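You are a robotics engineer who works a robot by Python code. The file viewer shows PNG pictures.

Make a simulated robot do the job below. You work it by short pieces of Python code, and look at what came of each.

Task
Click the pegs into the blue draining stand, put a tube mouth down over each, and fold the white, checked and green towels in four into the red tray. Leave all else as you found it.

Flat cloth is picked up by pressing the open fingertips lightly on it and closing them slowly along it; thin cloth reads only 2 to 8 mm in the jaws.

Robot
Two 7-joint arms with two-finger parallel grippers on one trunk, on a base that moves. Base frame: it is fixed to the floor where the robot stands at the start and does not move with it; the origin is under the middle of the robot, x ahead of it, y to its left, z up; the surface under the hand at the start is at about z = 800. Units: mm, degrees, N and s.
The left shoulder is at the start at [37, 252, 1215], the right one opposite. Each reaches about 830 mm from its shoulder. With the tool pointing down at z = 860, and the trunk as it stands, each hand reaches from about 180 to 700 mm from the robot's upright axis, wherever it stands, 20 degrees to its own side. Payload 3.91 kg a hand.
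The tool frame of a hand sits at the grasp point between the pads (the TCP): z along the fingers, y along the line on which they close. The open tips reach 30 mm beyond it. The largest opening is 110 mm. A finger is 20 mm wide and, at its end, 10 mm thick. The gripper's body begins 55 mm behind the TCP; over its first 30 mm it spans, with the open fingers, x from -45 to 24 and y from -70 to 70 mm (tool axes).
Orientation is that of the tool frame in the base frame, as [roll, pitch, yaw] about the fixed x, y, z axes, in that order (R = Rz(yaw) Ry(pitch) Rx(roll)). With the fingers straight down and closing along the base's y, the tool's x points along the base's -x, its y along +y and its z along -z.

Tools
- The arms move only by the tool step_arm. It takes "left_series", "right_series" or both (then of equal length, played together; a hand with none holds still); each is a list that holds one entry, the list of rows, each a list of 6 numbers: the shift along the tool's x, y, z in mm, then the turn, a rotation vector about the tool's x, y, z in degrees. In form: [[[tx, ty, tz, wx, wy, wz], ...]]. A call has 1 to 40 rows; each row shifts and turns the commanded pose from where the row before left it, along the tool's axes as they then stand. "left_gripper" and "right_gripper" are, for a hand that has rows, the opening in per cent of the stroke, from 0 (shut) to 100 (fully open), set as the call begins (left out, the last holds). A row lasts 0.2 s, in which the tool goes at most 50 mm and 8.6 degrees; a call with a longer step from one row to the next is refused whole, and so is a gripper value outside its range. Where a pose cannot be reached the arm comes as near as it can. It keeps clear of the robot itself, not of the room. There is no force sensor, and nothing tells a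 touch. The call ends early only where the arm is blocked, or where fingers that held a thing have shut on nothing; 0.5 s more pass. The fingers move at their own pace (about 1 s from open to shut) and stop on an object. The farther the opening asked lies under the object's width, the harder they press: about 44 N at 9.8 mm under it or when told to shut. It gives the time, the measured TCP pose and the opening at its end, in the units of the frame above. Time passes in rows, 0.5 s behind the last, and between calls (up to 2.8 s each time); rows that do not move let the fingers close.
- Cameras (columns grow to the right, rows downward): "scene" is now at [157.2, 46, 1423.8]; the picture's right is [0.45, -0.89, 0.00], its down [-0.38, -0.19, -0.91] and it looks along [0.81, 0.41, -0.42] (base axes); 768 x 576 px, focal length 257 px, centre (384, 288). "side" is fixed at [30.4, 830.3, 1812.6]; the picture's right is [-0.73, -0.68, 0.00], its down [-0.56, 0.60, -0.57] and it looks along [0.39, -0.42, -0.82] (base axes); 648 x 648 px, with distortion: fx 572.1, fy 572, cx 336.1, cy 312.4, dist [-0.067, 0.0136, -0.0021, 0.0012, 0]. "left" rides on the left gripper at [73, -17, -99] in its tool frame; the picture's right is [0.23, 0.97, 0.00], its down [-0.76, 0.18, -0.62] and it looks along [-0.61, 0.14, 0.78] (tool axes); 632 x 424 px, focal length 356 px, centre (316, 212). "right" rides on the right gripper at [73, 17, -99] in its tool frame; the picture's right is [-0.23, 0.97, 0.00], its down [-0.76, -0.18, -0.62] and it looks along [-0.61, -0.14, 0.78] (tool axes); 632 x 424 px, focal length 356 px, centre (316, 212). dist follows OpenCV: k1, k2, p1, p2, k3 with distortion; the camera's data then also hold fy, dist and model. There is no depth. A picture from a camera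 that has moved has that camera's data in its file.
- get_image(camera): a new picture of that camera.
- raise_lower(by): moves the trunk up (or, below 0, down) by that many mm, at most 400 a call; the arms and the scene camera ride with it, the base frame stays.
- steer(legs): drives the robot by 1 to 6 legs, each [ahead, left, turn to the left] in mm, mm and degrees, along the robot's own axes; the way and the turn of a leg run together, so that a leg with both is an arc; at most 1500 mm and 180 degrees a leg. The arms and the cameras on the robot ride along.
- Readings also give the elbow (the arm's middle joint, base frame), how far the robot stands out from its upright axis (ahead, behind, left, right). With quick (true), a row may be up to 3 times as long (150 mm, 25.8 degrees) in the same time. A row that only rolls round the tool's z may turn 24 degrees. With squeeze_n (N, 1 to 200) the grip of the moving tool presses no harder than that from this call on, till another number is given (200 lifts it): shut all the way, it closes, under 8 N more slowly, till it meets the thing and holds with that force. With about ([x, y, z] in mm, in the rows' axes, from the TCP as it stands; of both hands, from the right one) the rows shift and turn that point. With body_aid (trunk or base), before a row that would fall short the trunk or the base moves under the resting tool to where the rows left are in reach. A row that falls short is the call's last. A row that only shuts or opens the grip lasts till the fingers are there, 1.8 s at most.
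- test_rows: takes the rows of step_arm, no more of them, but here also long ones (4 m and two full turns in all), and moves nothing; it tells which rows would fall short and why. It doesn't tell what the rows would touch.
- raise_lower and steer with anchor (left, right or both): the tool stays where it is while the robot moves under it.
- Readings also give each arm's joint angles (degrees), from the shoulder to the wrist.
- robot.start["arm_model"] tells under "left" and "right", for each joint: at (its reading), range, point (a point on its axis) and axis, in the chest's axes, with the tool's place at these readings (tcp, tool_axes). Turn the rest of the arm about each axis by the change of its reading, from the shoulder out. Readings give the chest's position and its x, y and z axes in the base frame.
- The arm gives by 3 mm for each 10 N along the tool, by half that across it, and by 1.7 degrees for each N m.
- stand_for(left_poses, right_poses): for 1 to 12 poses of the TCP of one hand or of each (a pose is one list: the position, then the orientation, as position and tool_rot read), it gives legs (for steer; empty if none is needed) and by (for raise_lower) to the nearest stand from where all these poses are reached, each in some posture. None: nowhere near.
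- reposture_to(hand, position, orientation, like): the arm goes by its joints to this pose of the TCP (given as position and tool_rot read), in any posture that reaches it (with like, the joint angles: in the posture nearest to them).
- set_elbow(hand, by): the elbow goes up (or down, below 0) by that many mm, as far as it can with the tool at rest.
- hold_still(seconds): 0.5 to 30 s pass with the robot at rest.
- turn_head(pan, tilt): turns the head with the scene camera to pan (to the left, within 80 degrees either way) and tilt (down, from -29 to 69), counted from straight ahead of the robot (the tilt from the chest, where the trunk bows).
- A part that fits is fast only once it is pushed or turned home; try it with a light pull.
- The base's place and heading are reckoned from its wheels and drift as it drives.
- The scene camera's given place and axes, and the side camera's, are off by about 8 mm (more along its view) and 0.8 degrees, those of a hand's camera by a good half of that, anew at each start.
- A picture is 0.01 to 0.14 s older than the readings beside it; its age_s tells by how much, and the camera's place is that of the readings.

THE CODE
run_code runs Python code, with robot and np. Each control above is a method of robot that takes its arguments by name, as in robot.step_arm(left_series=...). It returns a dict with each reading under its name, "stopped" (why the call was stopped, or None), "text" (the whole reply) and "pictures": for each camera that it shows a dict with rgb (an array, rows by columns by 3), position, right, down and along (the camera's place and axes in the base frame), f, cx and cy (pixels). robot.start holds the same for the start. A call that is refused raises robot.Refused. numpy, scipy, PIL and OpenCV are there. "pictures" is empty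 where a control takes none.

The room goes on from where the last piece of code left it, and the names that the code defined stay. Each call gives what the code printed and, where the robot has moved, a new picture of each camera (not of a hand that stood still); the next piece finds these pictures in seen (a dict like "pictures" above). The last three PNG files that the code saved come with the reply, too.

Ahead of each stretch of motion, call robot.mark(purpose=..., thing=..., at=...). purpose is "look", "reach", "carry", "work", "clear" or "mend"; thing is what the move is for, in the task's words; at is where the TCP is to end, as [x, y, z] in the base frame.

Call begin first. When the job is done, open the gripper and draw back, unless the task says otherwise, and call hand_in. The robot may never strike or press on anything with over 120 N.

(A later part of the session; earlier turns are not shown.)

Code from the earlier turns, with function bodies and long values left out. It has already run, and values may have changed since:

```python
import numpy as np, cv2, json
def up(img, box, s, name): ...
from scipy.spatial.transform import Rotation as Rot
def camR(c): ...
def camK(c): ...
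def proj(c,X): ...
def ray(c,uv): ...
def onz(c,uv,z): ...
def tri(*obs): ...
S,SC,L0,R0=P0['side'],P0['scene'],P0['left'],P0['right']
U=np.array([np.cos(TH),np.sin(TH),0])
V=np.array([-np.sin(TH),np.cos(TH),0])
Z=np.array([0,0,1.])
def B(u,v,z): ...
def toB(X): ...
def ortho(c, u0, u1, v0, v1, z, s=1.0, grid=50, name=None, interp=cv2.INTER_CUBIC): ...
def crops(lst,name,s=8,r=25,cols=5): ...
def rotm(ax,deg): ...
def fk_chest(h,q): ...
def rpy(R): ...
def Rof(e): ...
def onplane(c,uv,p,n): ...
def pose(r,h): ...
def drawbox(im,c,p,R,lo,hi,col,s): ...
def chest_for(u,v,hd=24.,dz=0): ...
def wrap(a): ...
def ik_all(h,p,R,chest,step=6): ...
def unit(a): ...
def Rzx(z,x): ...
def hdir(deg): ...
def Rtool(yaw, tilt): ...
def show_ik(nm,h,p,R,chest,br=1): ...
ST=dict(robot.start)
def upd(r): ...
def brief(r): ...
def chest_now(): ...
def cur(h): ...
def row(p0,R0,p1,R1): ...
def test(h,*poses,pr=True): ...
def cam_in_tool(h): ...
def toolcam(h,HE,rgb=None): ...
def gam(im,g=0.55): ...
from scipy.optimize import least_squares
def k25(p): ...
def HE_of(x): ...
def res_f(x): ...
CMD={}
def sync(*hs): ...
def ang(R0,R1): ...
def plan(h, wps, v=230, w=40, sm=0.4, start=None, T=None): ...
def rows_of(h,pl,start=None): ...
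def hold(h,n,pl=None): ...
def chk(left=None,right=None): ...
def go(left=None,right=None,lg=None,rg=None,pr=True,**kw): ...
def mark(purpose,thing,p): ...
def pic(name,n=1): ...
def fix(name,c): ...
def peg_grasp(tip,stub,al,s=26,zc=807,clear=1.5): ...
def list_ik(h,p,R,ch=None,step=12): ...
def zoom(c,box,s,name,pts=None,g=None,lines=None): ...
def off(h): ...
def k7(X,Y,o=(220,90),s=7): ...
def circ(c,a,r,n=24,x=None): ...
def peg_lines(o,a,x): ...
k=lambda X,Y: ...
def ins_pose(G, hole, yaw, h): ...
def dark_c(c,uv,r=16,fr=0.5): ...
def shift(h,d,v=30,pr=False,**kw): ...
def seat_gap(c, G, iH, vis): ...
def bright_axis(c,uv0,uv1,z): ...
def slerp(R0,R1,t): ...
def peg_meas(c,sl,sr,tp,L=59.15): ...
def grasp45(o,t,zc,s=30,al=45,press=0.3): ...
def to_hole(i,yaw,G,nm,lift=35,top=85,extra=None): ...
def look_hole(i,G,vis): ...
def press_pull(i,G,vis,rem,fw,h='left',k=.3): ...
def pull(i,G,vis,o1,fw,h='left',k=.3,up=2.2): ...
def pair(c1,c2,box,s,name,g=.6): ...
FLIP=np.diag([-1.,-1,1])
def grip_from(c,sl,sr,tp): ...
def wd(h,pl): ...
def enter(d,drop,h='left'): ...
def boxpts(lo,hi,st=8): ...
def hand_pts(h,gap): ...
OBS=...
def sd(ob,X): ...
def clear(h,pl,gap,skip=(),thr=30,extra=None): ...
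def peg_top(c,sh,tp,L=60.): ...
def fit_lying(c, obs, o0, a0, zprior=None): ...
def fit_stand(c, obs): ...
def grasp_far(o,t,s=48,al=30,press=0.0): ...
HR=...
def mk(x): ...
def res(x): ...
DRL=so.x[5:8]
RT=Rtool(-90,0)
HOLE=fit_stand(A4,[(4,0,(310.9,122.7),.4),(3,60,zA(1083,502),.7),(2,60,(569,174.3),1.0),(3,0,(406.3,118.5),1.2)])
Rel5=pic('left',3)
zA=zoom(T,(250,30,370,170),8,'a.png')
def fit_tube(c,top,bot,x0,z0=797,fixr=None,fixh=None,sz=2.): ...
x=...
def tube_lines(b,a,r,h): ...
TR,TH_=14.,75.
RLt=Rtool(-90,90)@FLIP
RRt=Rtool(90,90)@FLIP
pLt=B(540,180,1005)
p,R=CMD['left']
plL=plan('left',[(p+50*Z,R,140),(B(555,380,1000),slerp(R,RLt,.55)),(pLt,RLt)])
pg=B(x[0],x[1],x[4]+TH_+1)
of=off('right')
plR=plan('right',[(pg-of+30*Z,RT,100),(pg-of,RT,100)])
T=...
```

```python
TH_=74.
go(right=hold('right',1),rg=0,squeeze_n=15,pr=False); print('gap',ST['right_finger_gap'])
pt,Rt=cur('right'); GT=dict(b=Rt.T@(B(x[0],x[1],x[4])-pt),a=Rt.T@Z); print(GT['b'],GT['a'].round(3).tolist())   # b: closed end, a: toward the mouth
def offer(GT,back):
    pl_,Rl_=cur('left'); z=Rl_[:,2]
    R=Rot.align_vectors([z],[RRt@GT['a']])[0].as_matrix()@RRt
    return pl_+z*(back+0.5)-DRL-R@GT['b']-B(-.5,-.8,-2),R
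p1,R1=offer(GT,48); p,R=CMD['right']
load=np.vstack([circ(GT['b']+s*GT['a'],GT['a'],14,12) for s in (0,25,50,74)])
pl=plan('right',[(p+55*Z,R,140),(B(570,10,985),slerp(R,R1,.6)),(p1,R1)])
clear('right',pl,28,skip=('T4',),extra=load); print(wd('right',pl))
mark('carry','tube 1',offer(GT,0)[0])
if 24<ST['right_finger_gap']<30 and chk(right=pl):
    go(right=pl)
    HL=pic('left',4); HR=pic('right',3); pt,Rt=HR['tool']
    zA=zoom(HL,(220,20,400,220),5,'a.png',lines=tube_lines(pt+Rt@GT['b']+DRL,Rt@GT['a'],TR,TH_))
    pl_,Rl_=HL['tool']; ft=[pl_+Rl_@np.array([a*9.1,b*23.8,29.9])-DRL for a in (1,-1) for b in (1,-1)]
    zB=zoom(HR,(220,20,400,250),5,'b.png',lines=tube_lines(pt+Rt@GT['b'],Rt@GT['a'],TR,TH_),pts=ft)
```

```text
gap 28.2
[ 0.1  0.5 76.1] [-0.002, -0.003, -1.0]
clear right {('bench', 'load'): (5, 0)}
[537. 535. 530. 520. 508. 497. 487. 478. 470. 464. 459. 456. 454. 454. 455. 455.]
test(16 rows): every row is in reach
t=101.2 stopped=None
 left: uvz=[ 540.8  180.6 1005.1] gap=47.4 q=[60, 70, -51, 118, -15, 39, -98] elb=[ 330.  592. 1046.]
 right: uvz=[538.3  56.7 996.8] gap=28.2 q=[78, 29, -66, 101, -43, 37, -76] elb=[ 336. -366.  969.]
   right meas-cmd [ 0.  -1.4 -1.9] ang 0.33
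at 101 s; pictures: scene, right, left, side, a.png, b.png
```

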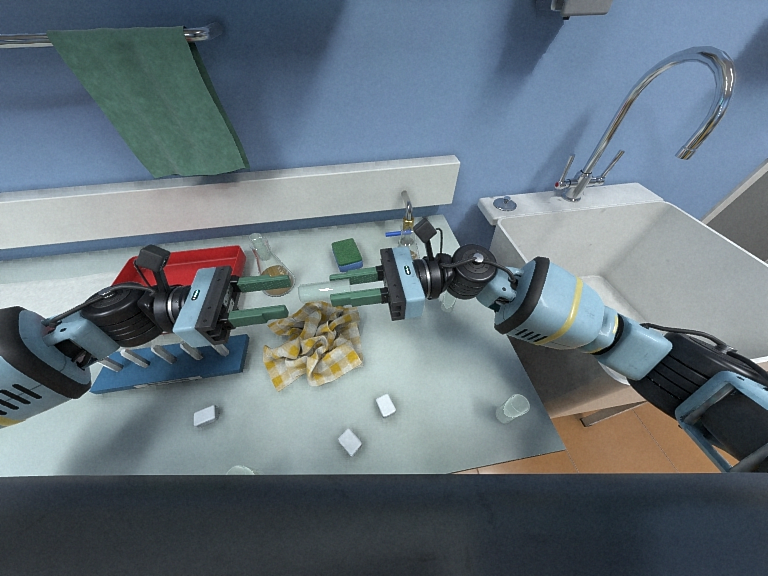

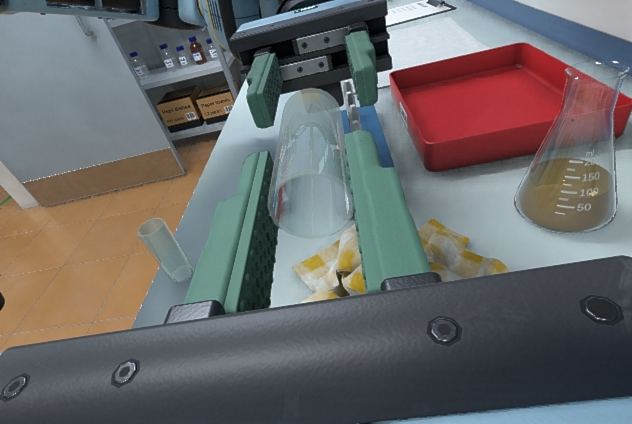

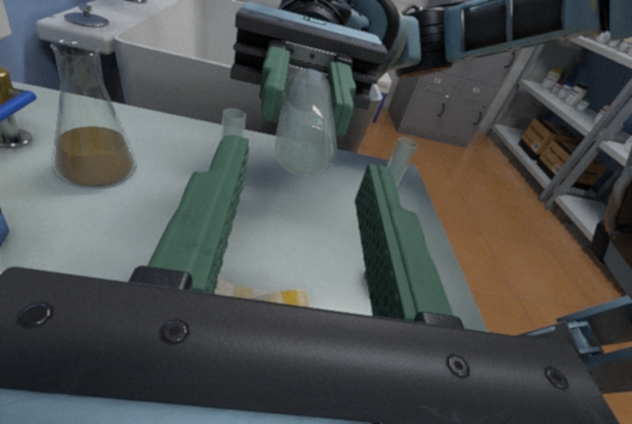

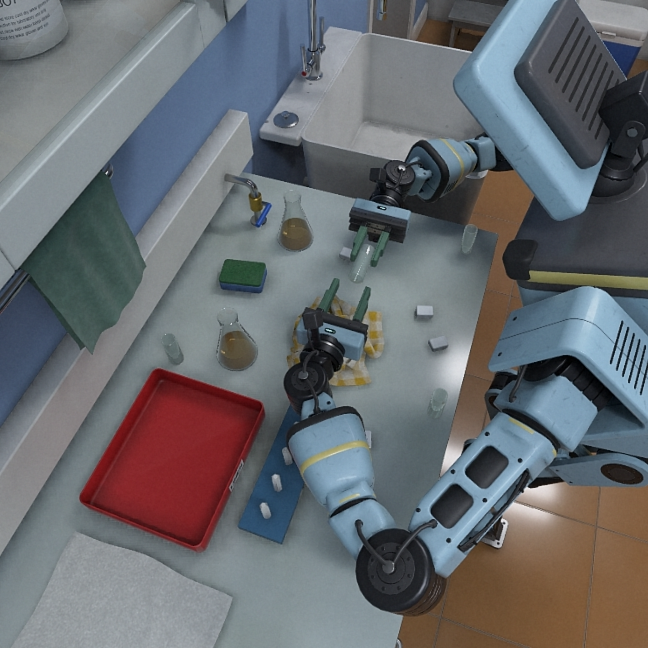

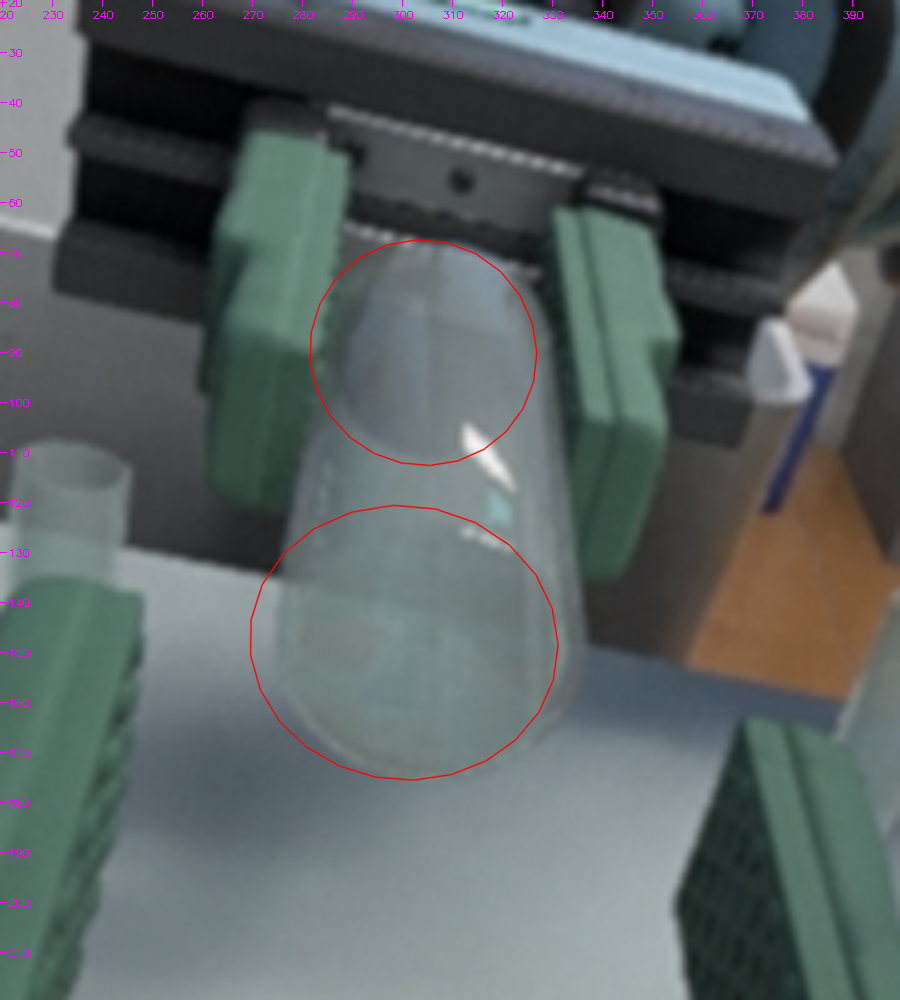

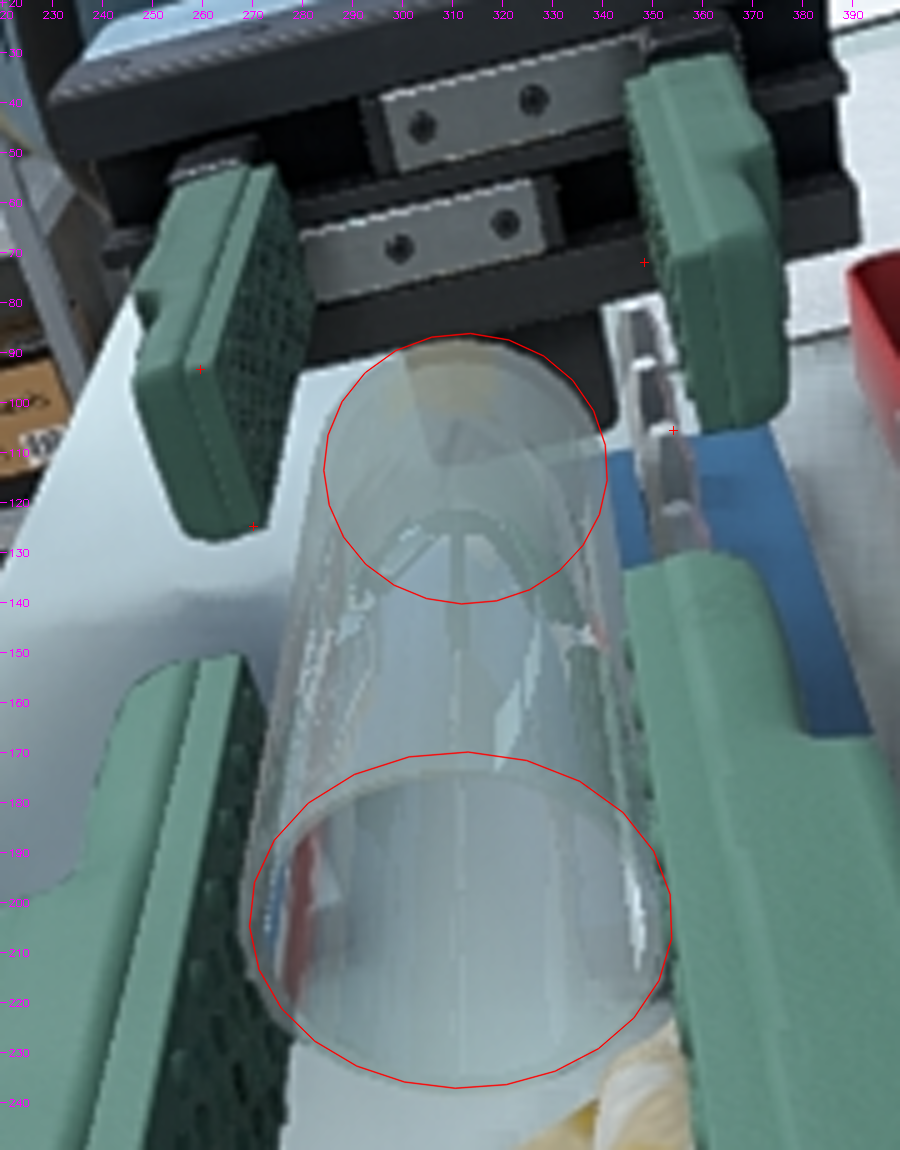

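```python
print('sink rim',toB(tri((S,(484,176)),(R0,(186,141)))[0]),toB(tri((S,(303,136)),(SC,(508,358)))[0]))
DRL=DRL-2.2*U
def pass_over(GT):
    p1,R1=offer(GT,0); p1=p1+B(-.5,-.8,-2)-off('right')
    go(right=plan('right',[(p1-36*V,R1,80),(p1,R1,100)],sm=.3),pr=False)
def take():
    mark('reach','tube',cur('left')[0])
    go(left=hold('left',1),lg=0,squeeze_n=15,pr=False); g=ST['left_finger_gap']; print('left gap',g,'offs',toB(off('left')),toB(off('right')))
    if 25<g<30:
        pt,Rt=cur('right'); pl_,Rl_=cur('left'); GL=dict(b=Rl_.T@(pt+Rt@GT['b']+DRL-pl_),a=Rl_.T@Rt@GT['a']); GL['b'][1]=0
        mark('clear','tube',cur('right')[0]); go(right=hold('right',1),rg=48,pr=False); print(GL['b'],GL['a'].round(3).tolist()); return GL
pass_over(GT)
GL=take()
HL=pic('left',4); HR=pic('right',3); pl_,Rl_=HL['tool']
zA=zoom(HL,(220,80,400,270),5,'a.png',lines=tube_lines(pl_+Rl_@GL['b'],Rl_@GL['a'],TR,TH_))
zB=zoom(HR,(220,60,400,260),5,'b.png',lines=tube_lines(pl_+Rl_@GL['b']-DRL,Rl_@GL['a'],TR,TH_))
```

```text
sink rim [ 368.2 -384.8  864.9] [ 847.1 -391.9  861.5]
left gap 28.2 offs [1.9 0.6 0.1] [-0.1 -1.4 -2.2]
[-0.7  0.   0.4] [0.005, 0.002, 1.0]
at 105 s; pictures: scene, right, left, side, a.png, b.png
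```

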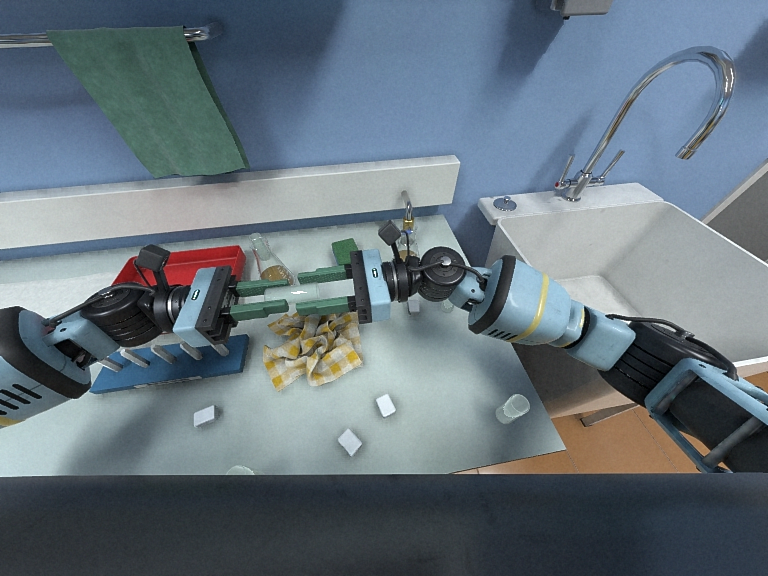

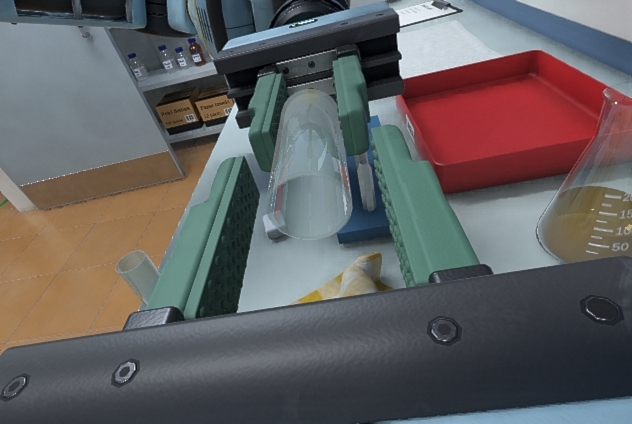

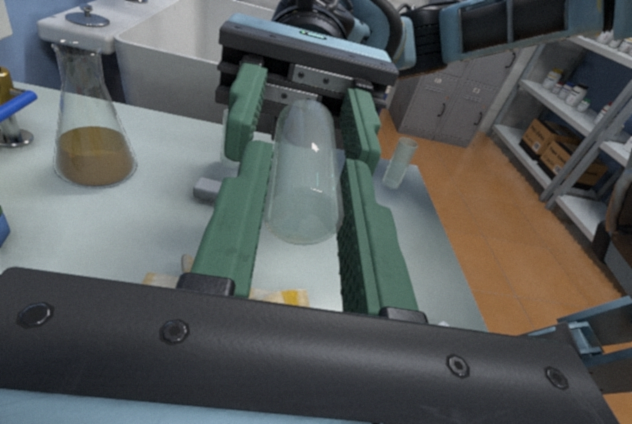

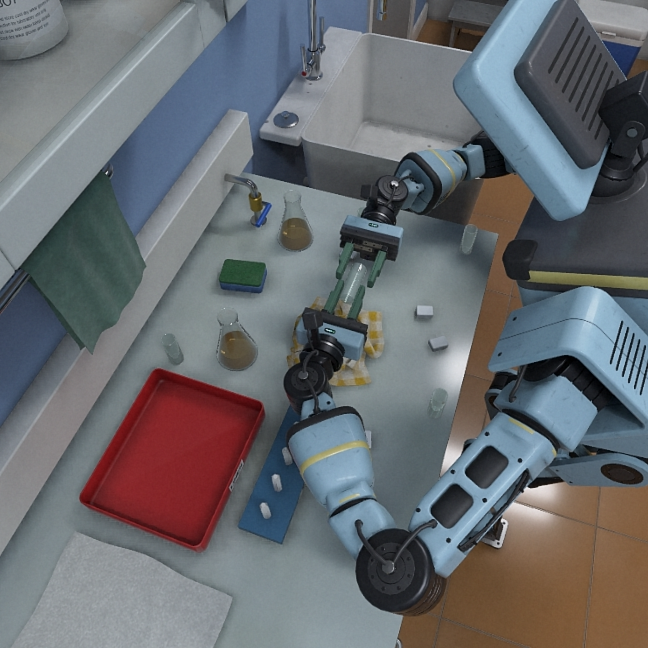

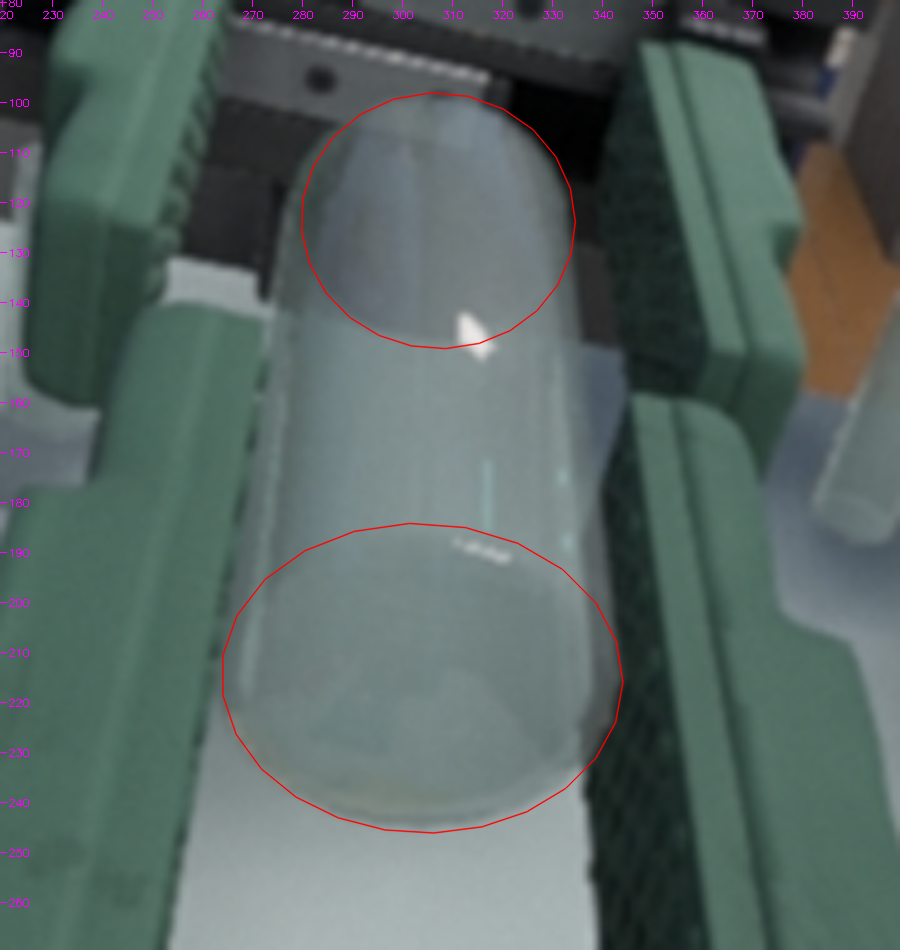

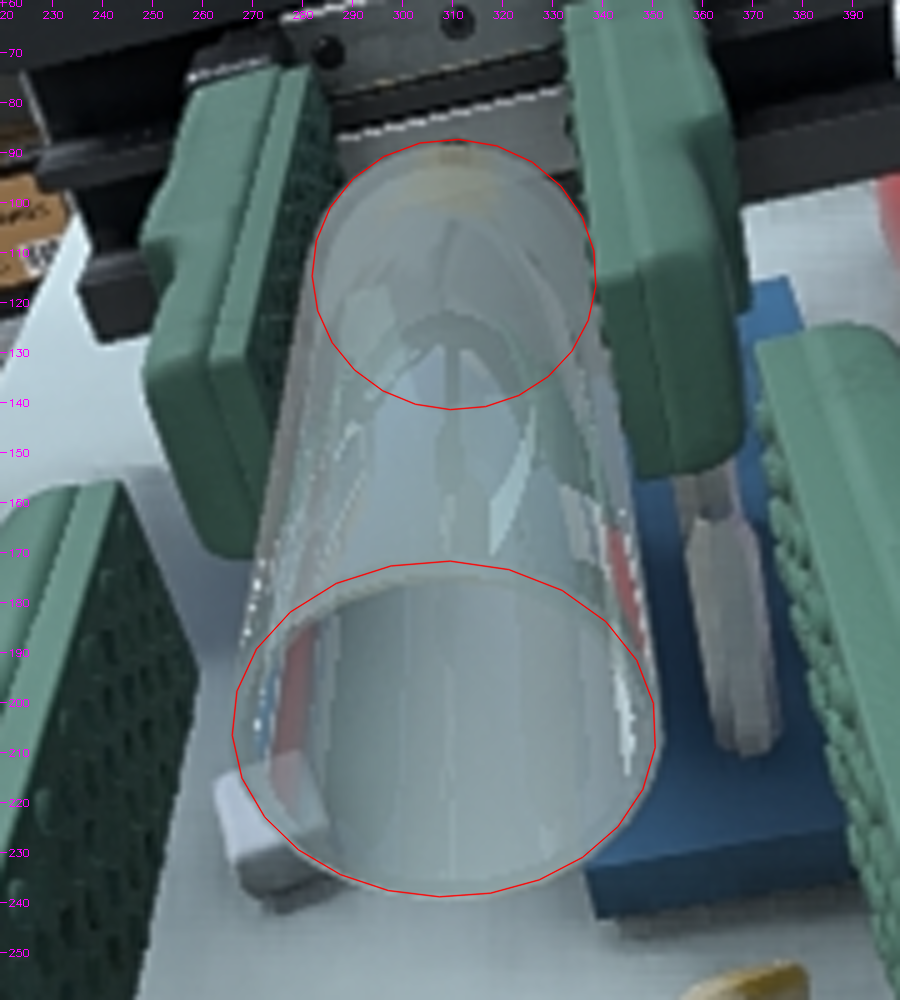

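```python
OBS.pop('T4'); OBS['sink']=('box',(360,-900,500),(900,-378,868))
RV=Rtool(90,0)
def left_to_peg(i,GL):
    R1=Rot.align_vectors([-Z],[RV@GL['a']])[0].as_matrix()@RV
    p1=HOLE[i]+(60+9+TH_)*Z-R1@GL['b']-B(2,1,0); p,R=CMD['left']
    mid=p*.35+p1*.65; mid[2]=1003
    pl=plan('left',[(p+40*V,R,150),(mid,slerp(R,R1,.7)),(p1+14*Z,R1),(p1,R1,80)])
    clear('left',pl,28,extra=np.vstack([circ(GL['b']+s*GL['a'],GL['a'],14,12) for s in (0,25,50,74)]),thr=22); return pl,p1
def right_to_tube(u,v,R1=None):
    p,R=CMD['right']; R1=RT if R1 is None else R1; p1=B(u,v,930)
    mid=(p+p1)/2; mid[2]=990
    pl=plan('right',[(p-30*V,R,130),(mid,slerp(R,R1,.6)),(p1+12*Z,R1),(p1,R1,100)]); clear('right',pl,48,thr=22); return pl
def see_left(i,GL):
    c=pic('left',4); pt,Rt=c['tool']
    return c,zoom(c,(220,0,400,260),4.5,'a.png',g=.7,lines=tube_lines(pt+Rt@GL['b'],Rt@GL['a'],TR,TH_)+[circ(H+60*Z,Z,4.2,6) for H in HOLE]+[circ(H,Z,7.4,6) for H in HOLE])
plL,p1=left_to_peg(4,GL); plR=right_to_tube(607,-157)
mark('carry','tube 1',p1-69*Z)
if chk(left=plL,right=plR):
    go(left=plL,right=plR)
    A4,zA=see_left(4,GL)
    T=pic('right',4); zB=zoom(T,(250,30,370,170),8,'b.png')
```

```text
clear left {('peg4', 'load'): (10, 15)}
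clear right {}
test(16 rows): every row is in reach
t=108.5 stopped=None
 left: uvz=[565.6 529.8 963.9] gap=28.2 q=[72, 90, -45, 106, -90, 91, -65] elb=[ 274.  629. 1148.]
 right: uvz=[ 606.4 -159.   928.9] gap=48.0 q=[128, 27, -112, 90, -79, 74, -40] elb=[ 394. -367. 1198.]
   left meas-cmd [ 2.5  0.8 -0.2] ang 0.25
   right meas-cmd [-0.6 -2.  -1.1] ang 0.45
at 109 s; pictures: scene, right, left, side, a.png, b.png
```

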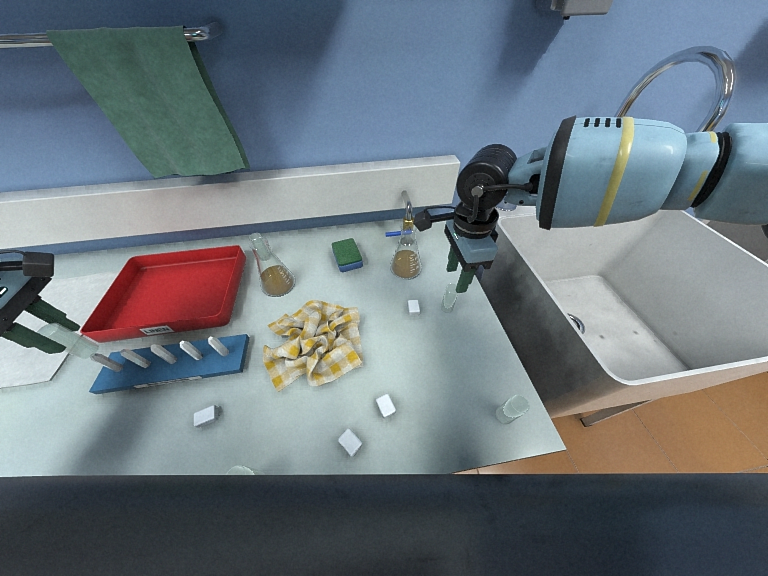

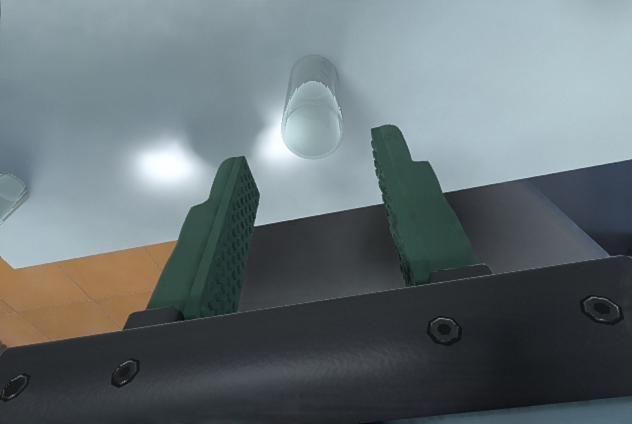

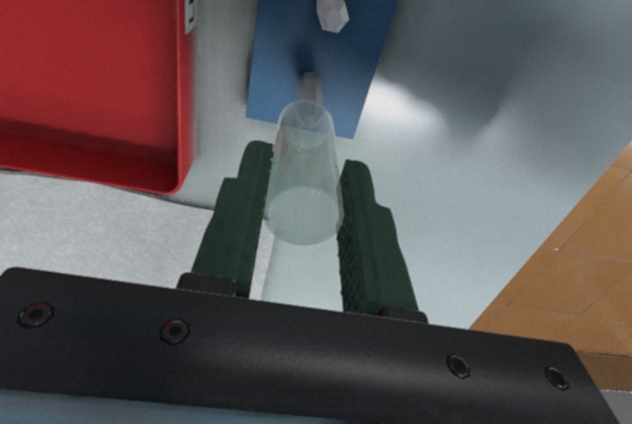

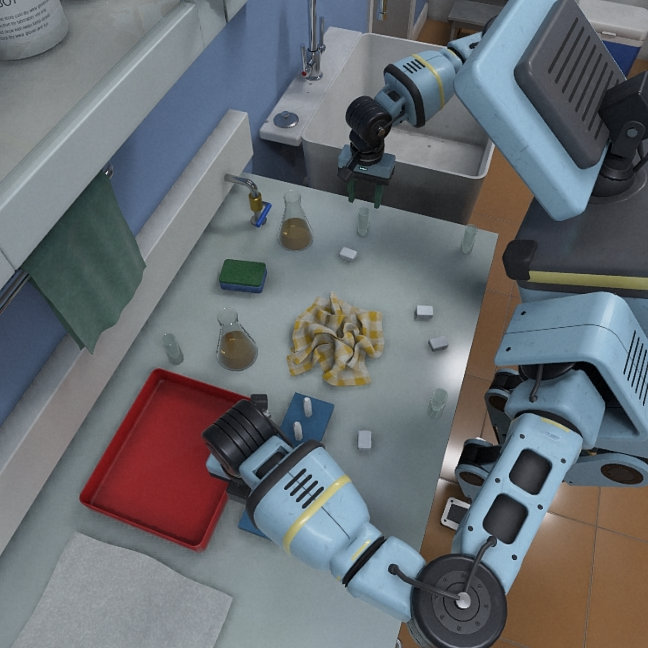

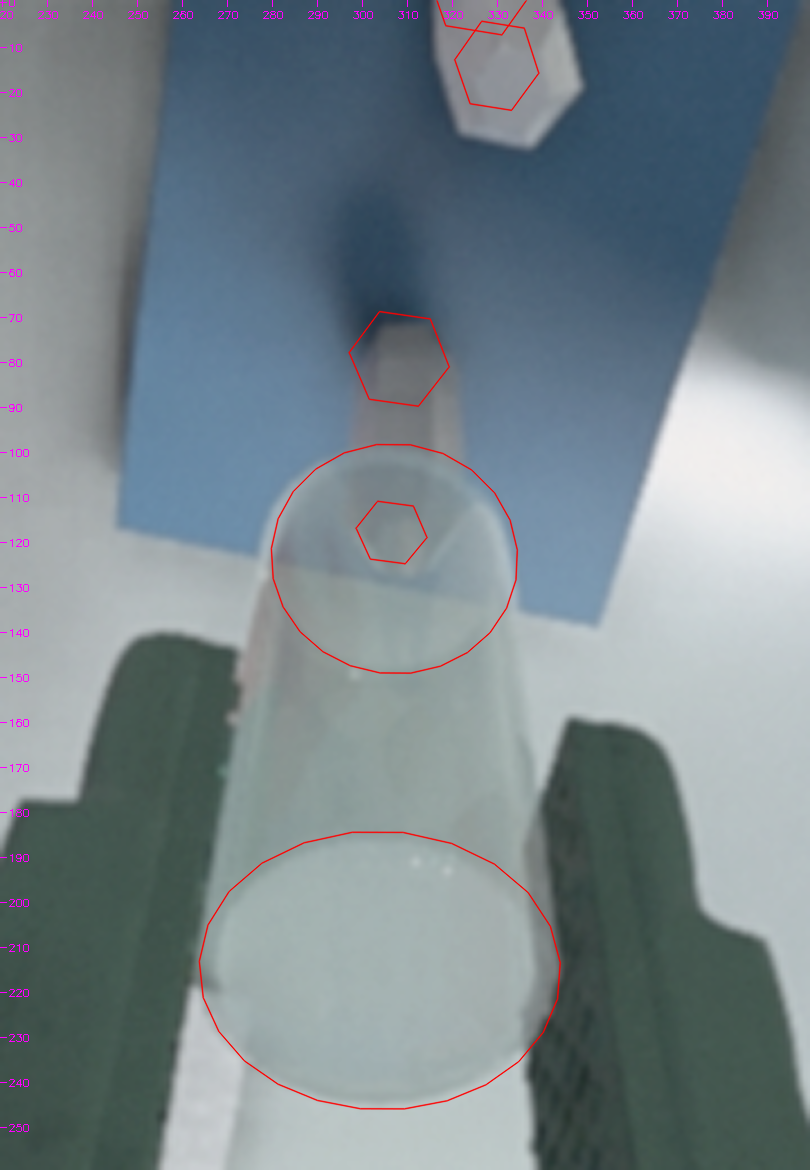

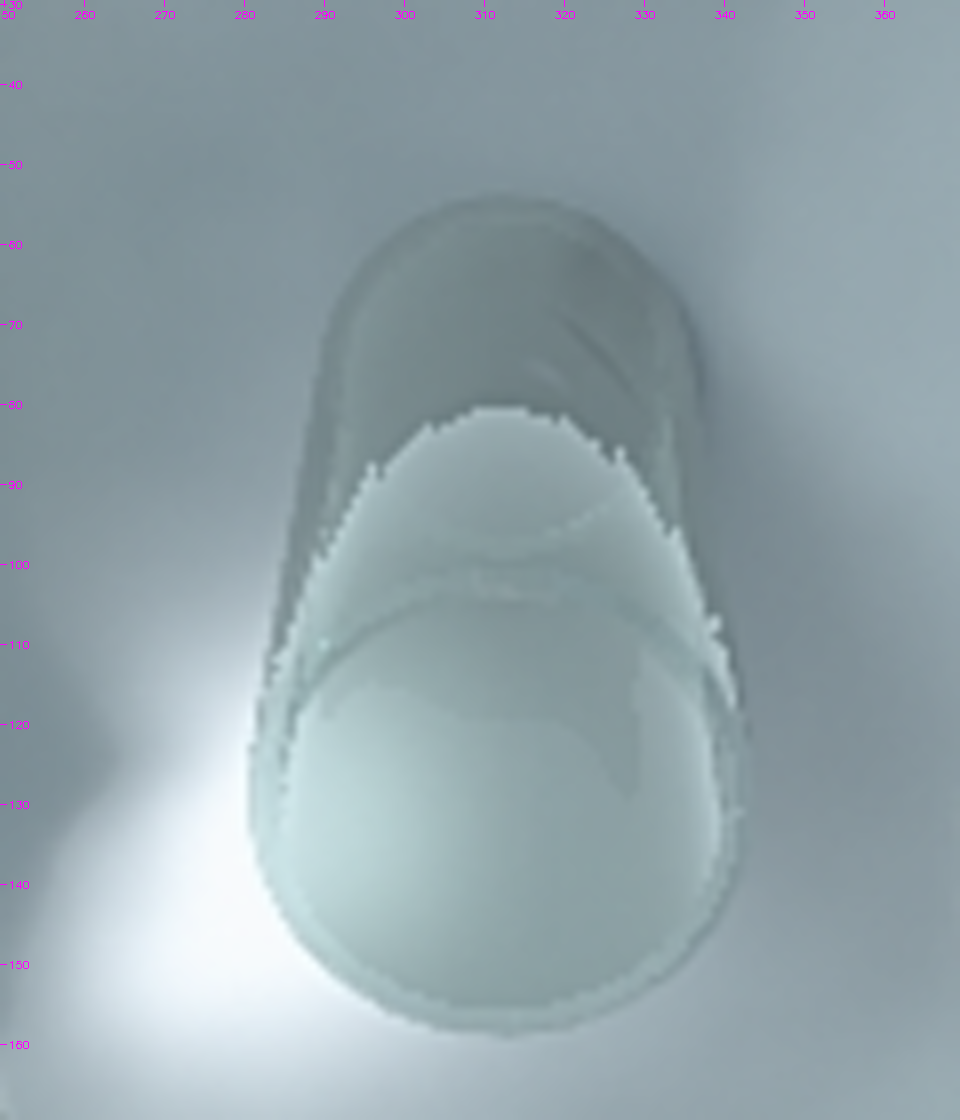

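```python
x=fit_tube(T,[zB(*p) for p in ((248,790),(750,790),(505,1037),(500,562),(320,965),(690,955))],[zB(*p) for p in ((505,193),(330,310),(695,320),(400,225),(610,222))],(607,-157),fixr=14,fixh=74.3)
def down_both(dL,x,R1=None):
    p,R=CMD['left']; R1=RT if R1 is None else R1
    plL=plan('left',[(p+dL*[1,1,0]-8*Z,R,60),(p+dL+10*Z,R,110),(p+dL,R,35)],sm=.3)
    pg=B(x[0],x[1],x[4]+TH_+1.5); of=off('right')
    plR=plan('right',[(pg-of+30*Z,R1,100),(pg-of,R1,100)])
    if chk(left=plL,right=plR):
        o0=off('left'); go(left=plL,right=plR,rg=44,pr=False); print('left give',toB(off('left')-o0),'z',cur('left')[0][2]); return True
mark('carry','tube 1',CMD['left'][0]-70*Z)
down_both(B(-1.4,1.2,-70.3),x)
A5,zA=see_left(4,GL); T=pic('right',3); zoom(T,(230,60,390,250),4,'b.png',lines=tube_lines(B(x[0],x[1],x[4]),Z,TR,TH_))
```

```text
[606.65, -157.92, 14.03, 74.26, 798.97] [ 0.5 -0.4  0.4  1.5  0.4 -0.3 -1.4  1.2  2.6 -0.5 -0.6  1.   0.6 -0.2]
test(6 rows): every row is in reach
left give [ 0.3 -0.   1.4] z 895.0
at 110 s; pictures: scene, right, left, side, a.png, b.png
```

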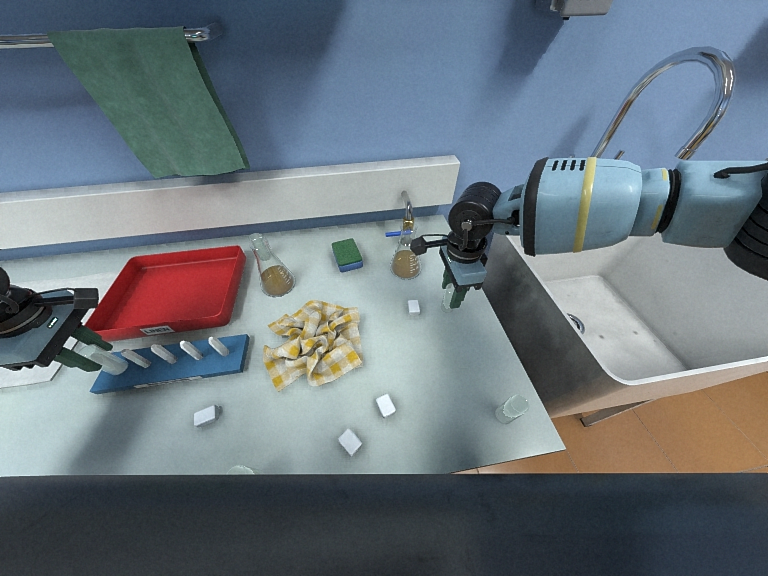

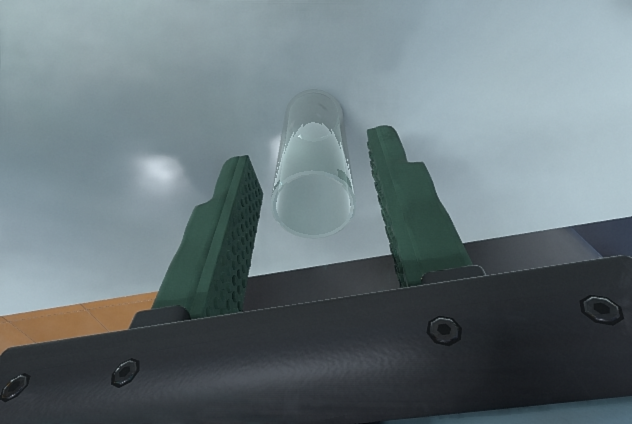

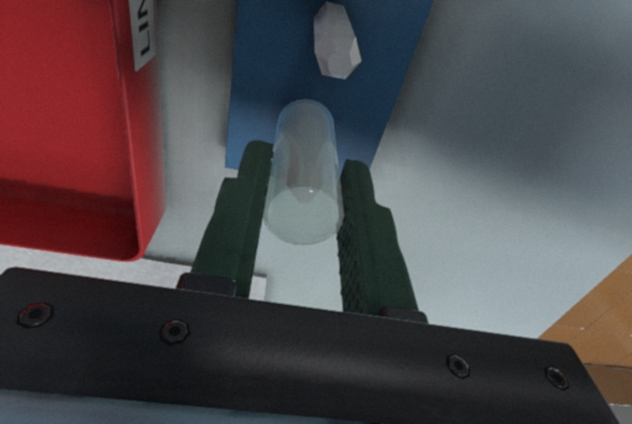

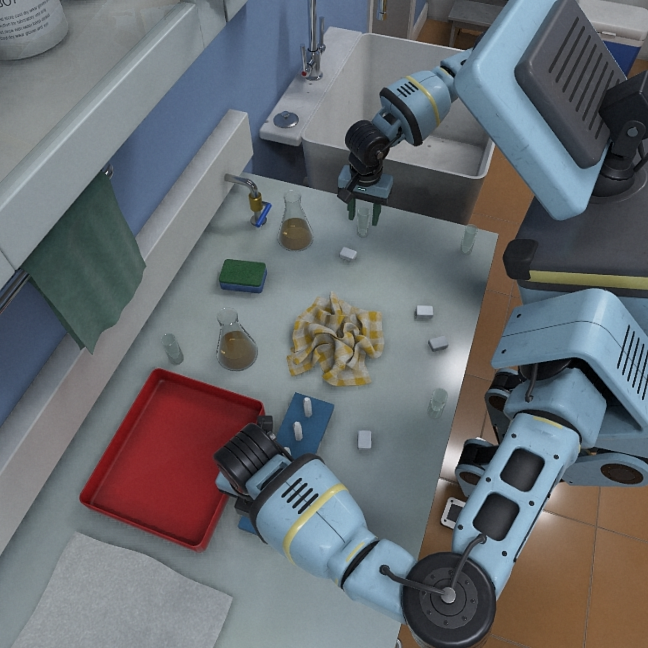

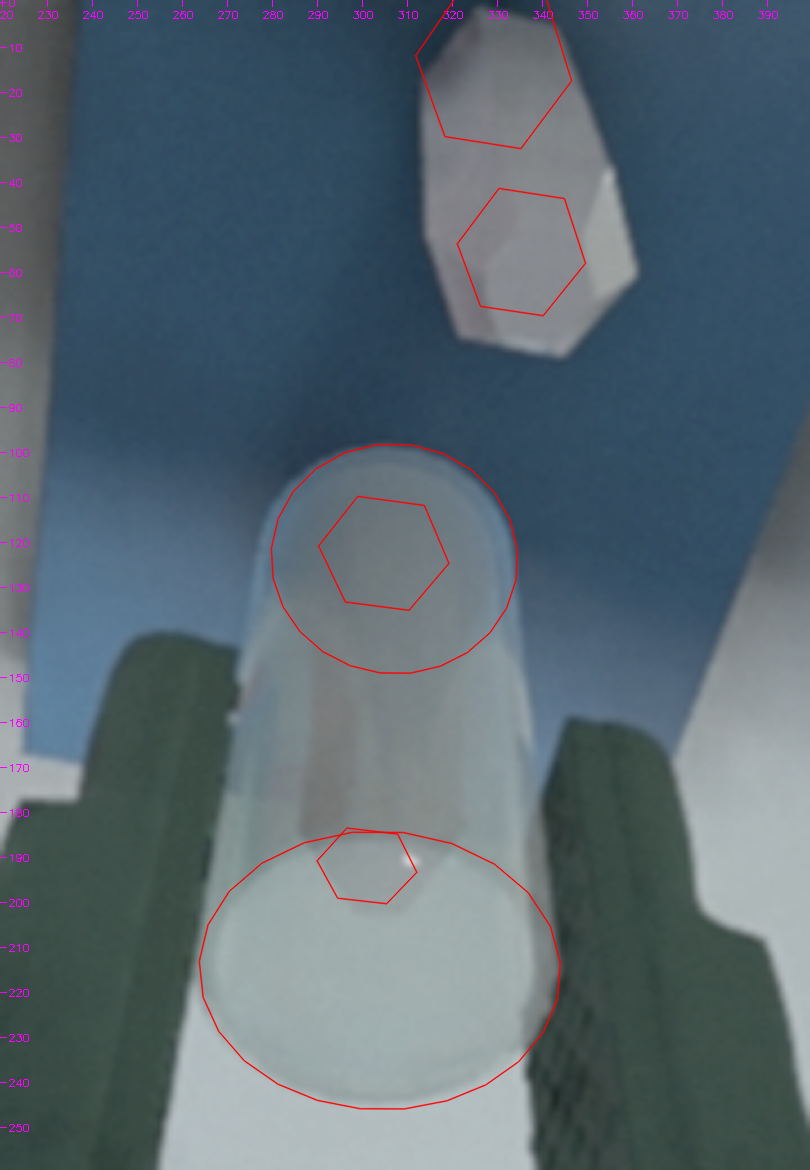

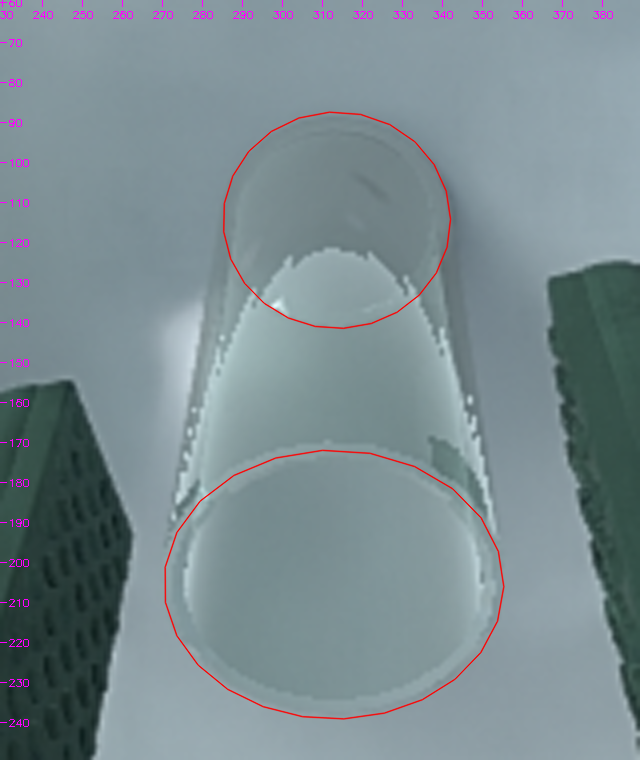

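```python
HOLE=[H+B(-1,1.3,0) for H in HOLE]
pRt=CMD['right']; LH_cmd=(pLt,RLt); OFFL=B(.8,.5,0); OFFR=B(-.1,-1.4,-2.1)
def swap_and_meet(i,x,nm,lift=55,via=None):
    global GT
    OBS['peg%d'%i]=('cyl',*toB(HOLE[i])[:2],[(800,15),(896,15)])
    mark('reach',nm,cur('right')[0])
    go(left=hold('left',1),right=hold('right',1),lg=48,rg=0,squeeze_n=15,pr=False); g=ST['right_finger_gap']; print('gaps',ST['left_finger_gap'],g)
    if not 25<g<30: return False
    pt,Rt=cur('right'); GT=dict(b=Rt.T@(B(x[0],x[1],x[4])-pt),a=Rt.T@Z); GT['b'][1]=0; print(GT['b'])
    z=RLt[:,2]; R1=Rot.align_vectors([z],[RRt@GT['a']])[0].as_matrix()@RRt
    p1=pLt+OFFL+.5*z-DRL-R1@GT['b']-OFFR
    p,R=CMD['left']; mid=p*.55+pLt*.45; mid[2]=995
    plL=plan('left',[(p+48*Z,R,150),(mid,slerp(R,RLt,.5)),(pLt,RLt)])
    p,R=CMD['right']; mid=(p+p1-50*V)/2; mid[2]=985
    if via is not None: mid=via
    plR=plan('right',[(p+lift*Z,R,140),(mid,slerp(R,R1,.6)),(p1-52*V,R1),(p1-36*V,R1,60),(p1,R1,90)])
    k=len(plL)+3-len(plR)
    if k>0: plR=plan('right',[(p+lift*Z,R,140),(mid,slerp(R,R1,.6)),(p1-52*V,R1),(p1-36*V,R1,60),(p1,R1,90)],T=len(plR)+k)
    clear('left',plL,48,thr=15); clear('right',plR,28,thr=22,extra=np.vstack([circ(GT['b']+s*GT['a'],GT['a'],14,12) for s in (0,25,50,74)]))
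    mark('carry',nm,p1)
    if not chk(left=plL,right=plR): return False
    r=go(left=plL,right=plR)
    c=pic('left',3); pt,Rt=cur('right'); zoom(c,(220,80,400,270),4,'a.png',lines=tube_lines(pt+Rt@GT['b']+DRL,Rt@GT['a'],TR,TH_))
    return r['stopped'] is None
OBS.pop('T3')
swap_and_meet(4,x,'tube 2')
```

```text
gaps 48.0 27.3
[-0.4  0.  75.3]
clear left {('peg4', 'fing'): (7, 1)}
clear right {('bench', 'load'): (7, 0)}
test(19 rows): every row is in reach
t=115.8 stopped=None
 left: uvz=[ 541.2  180.9 1004.7] gap=48.0 q=[60, 70, -52, 118, -15, 39, -98] elb=[ 330.  592. 1046.]
 right: uvz=[540.7 106.5 998.3] gap=27.3 q=[83, 23, -74, 98, -40, 31, -78] elb=[ 367. -337.  983.]
   left meas-cmd [ 1.2  0.9 -0.3] ang 0.45
   right meas-cmd [-0.3 -0.7 -1.3] ang 0.51
at 116 s; pictures: scene, right, left, side, a.png
```

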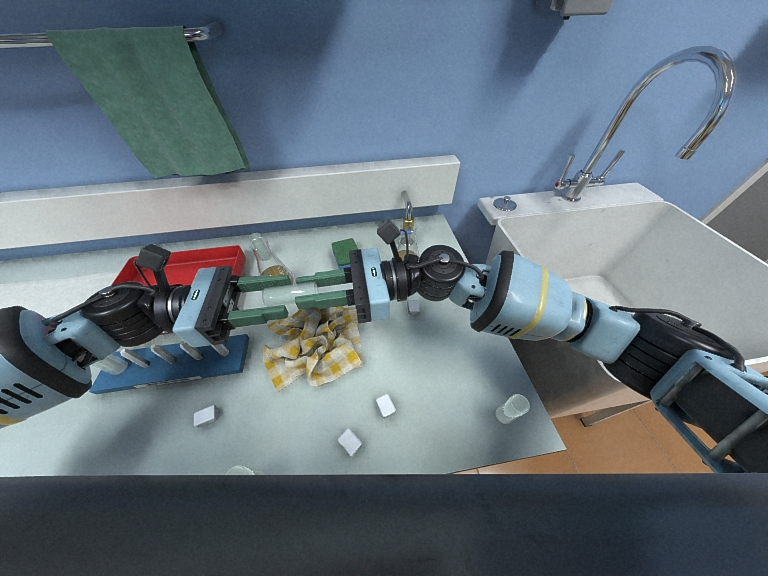

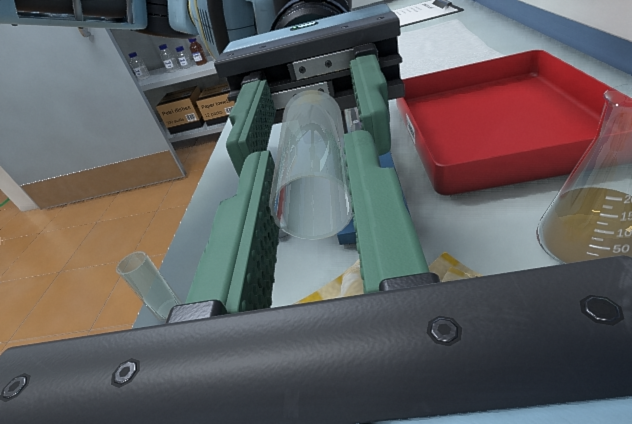

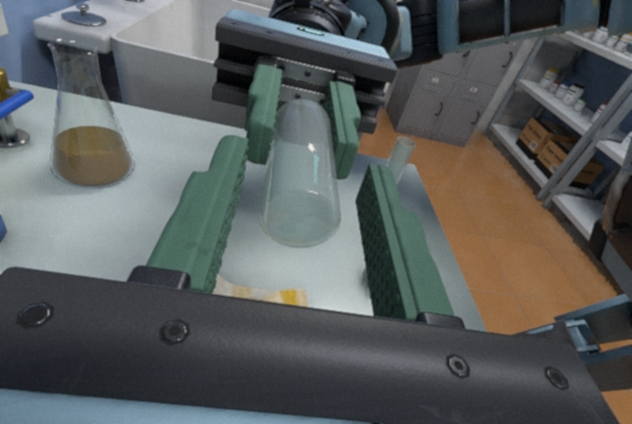

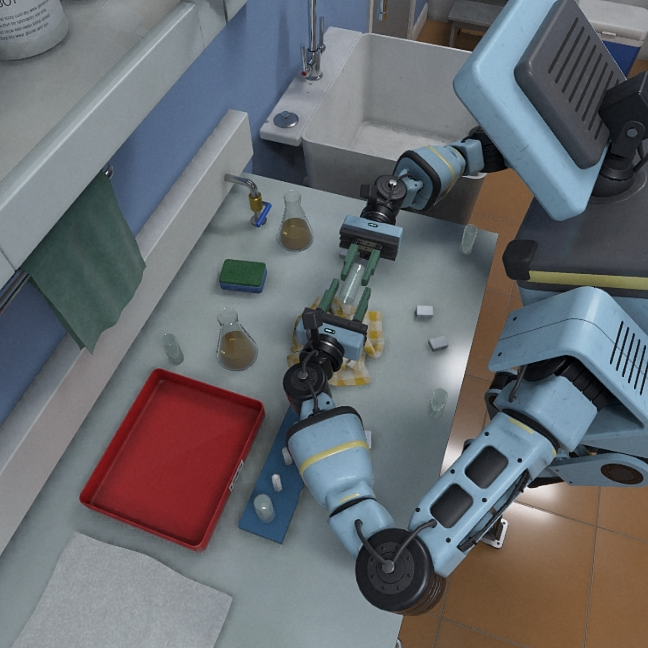

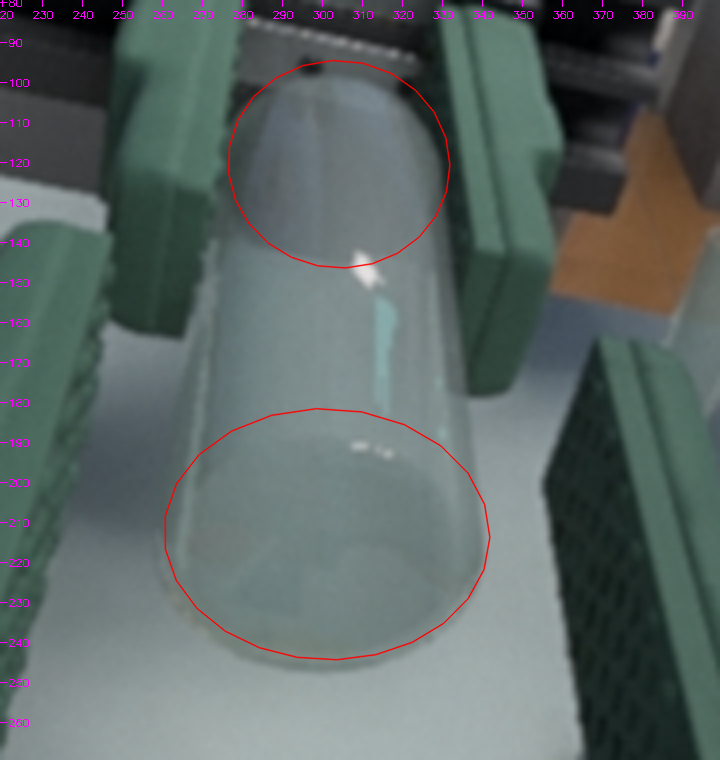

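```python
DRL=DRL-1.2*Z
GL=take()
def tube_grasp(u,v,z0,R,dep=14):
    return B(u,v,z0+TH_-dep)-15*R[:,2]
p,R=CMD['right']
for nm,(u,v),opts in (('T2',(361,-185),[(-90,0),(-90,25),(-90,35)]),('T1',(336,243),[(-90,0),(-90,-20),(-120,20),(-150,25)])):
    for yaw,tl in opts:
        R1=Rtool(yaw,tl) if nm=='T1' else Rtool(yaw,tl); p1=tube_grasp(u,v,798,R1)
        r=test('right',(p-30*V,R),((p+p1)/2*[1,1,0]+1000*Z,slerp(R,R1,.6)),(p1+55*Z,R1),(p1,R1),(p1+60*Z,R1),pr=False)
        print(nm,yaw,tl,wd('right',[(p1+55*Z,R1),(p1,R1)]),r['text'][:140])
```

```text
left gap 27.9 offs [ 1.5  1.2 -0.4] [-0.8 -0.6 -1.6]
[-0.8  0.   0.4] [0.012, -0.003, 1.0]
T2 -90 0 [250. 262.] right hand would fall short: row 3, 4, 5 (row 3: joint 4 at its end (1 is at the shoulder); short by 13.0 mm and 2.0 degrees; the last pose 
T2 -90 25 [270. 285.] every row is in reach
T2 -90 35 [286. 303.] every row is in reach
T1 -90 0 [491. 497.] right hand would fall short: row 3, 4, 5 (row 3: the arm would meet the robot's body; short by 48.0 mm and 12.0 degrees; no clear posture re
T1 -90 -20 [430. 439.] every row is in reach
T1 -120 20 [561. 568.] right hand would fall short: row 3, 4, 5 (row 3: the arm would meet the robot's body; short by 84.0 mm and 27.0 degrees; no clear posture re
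T1 -150 25 [566. 574.] right hand would fall short: row 3, 4, 5 (row 3: the arm would meet the robot's body; short by 76.0 mm and 27.0 degrees; no clear posture re
at 118 s; pictures: scene, right, left, side
```

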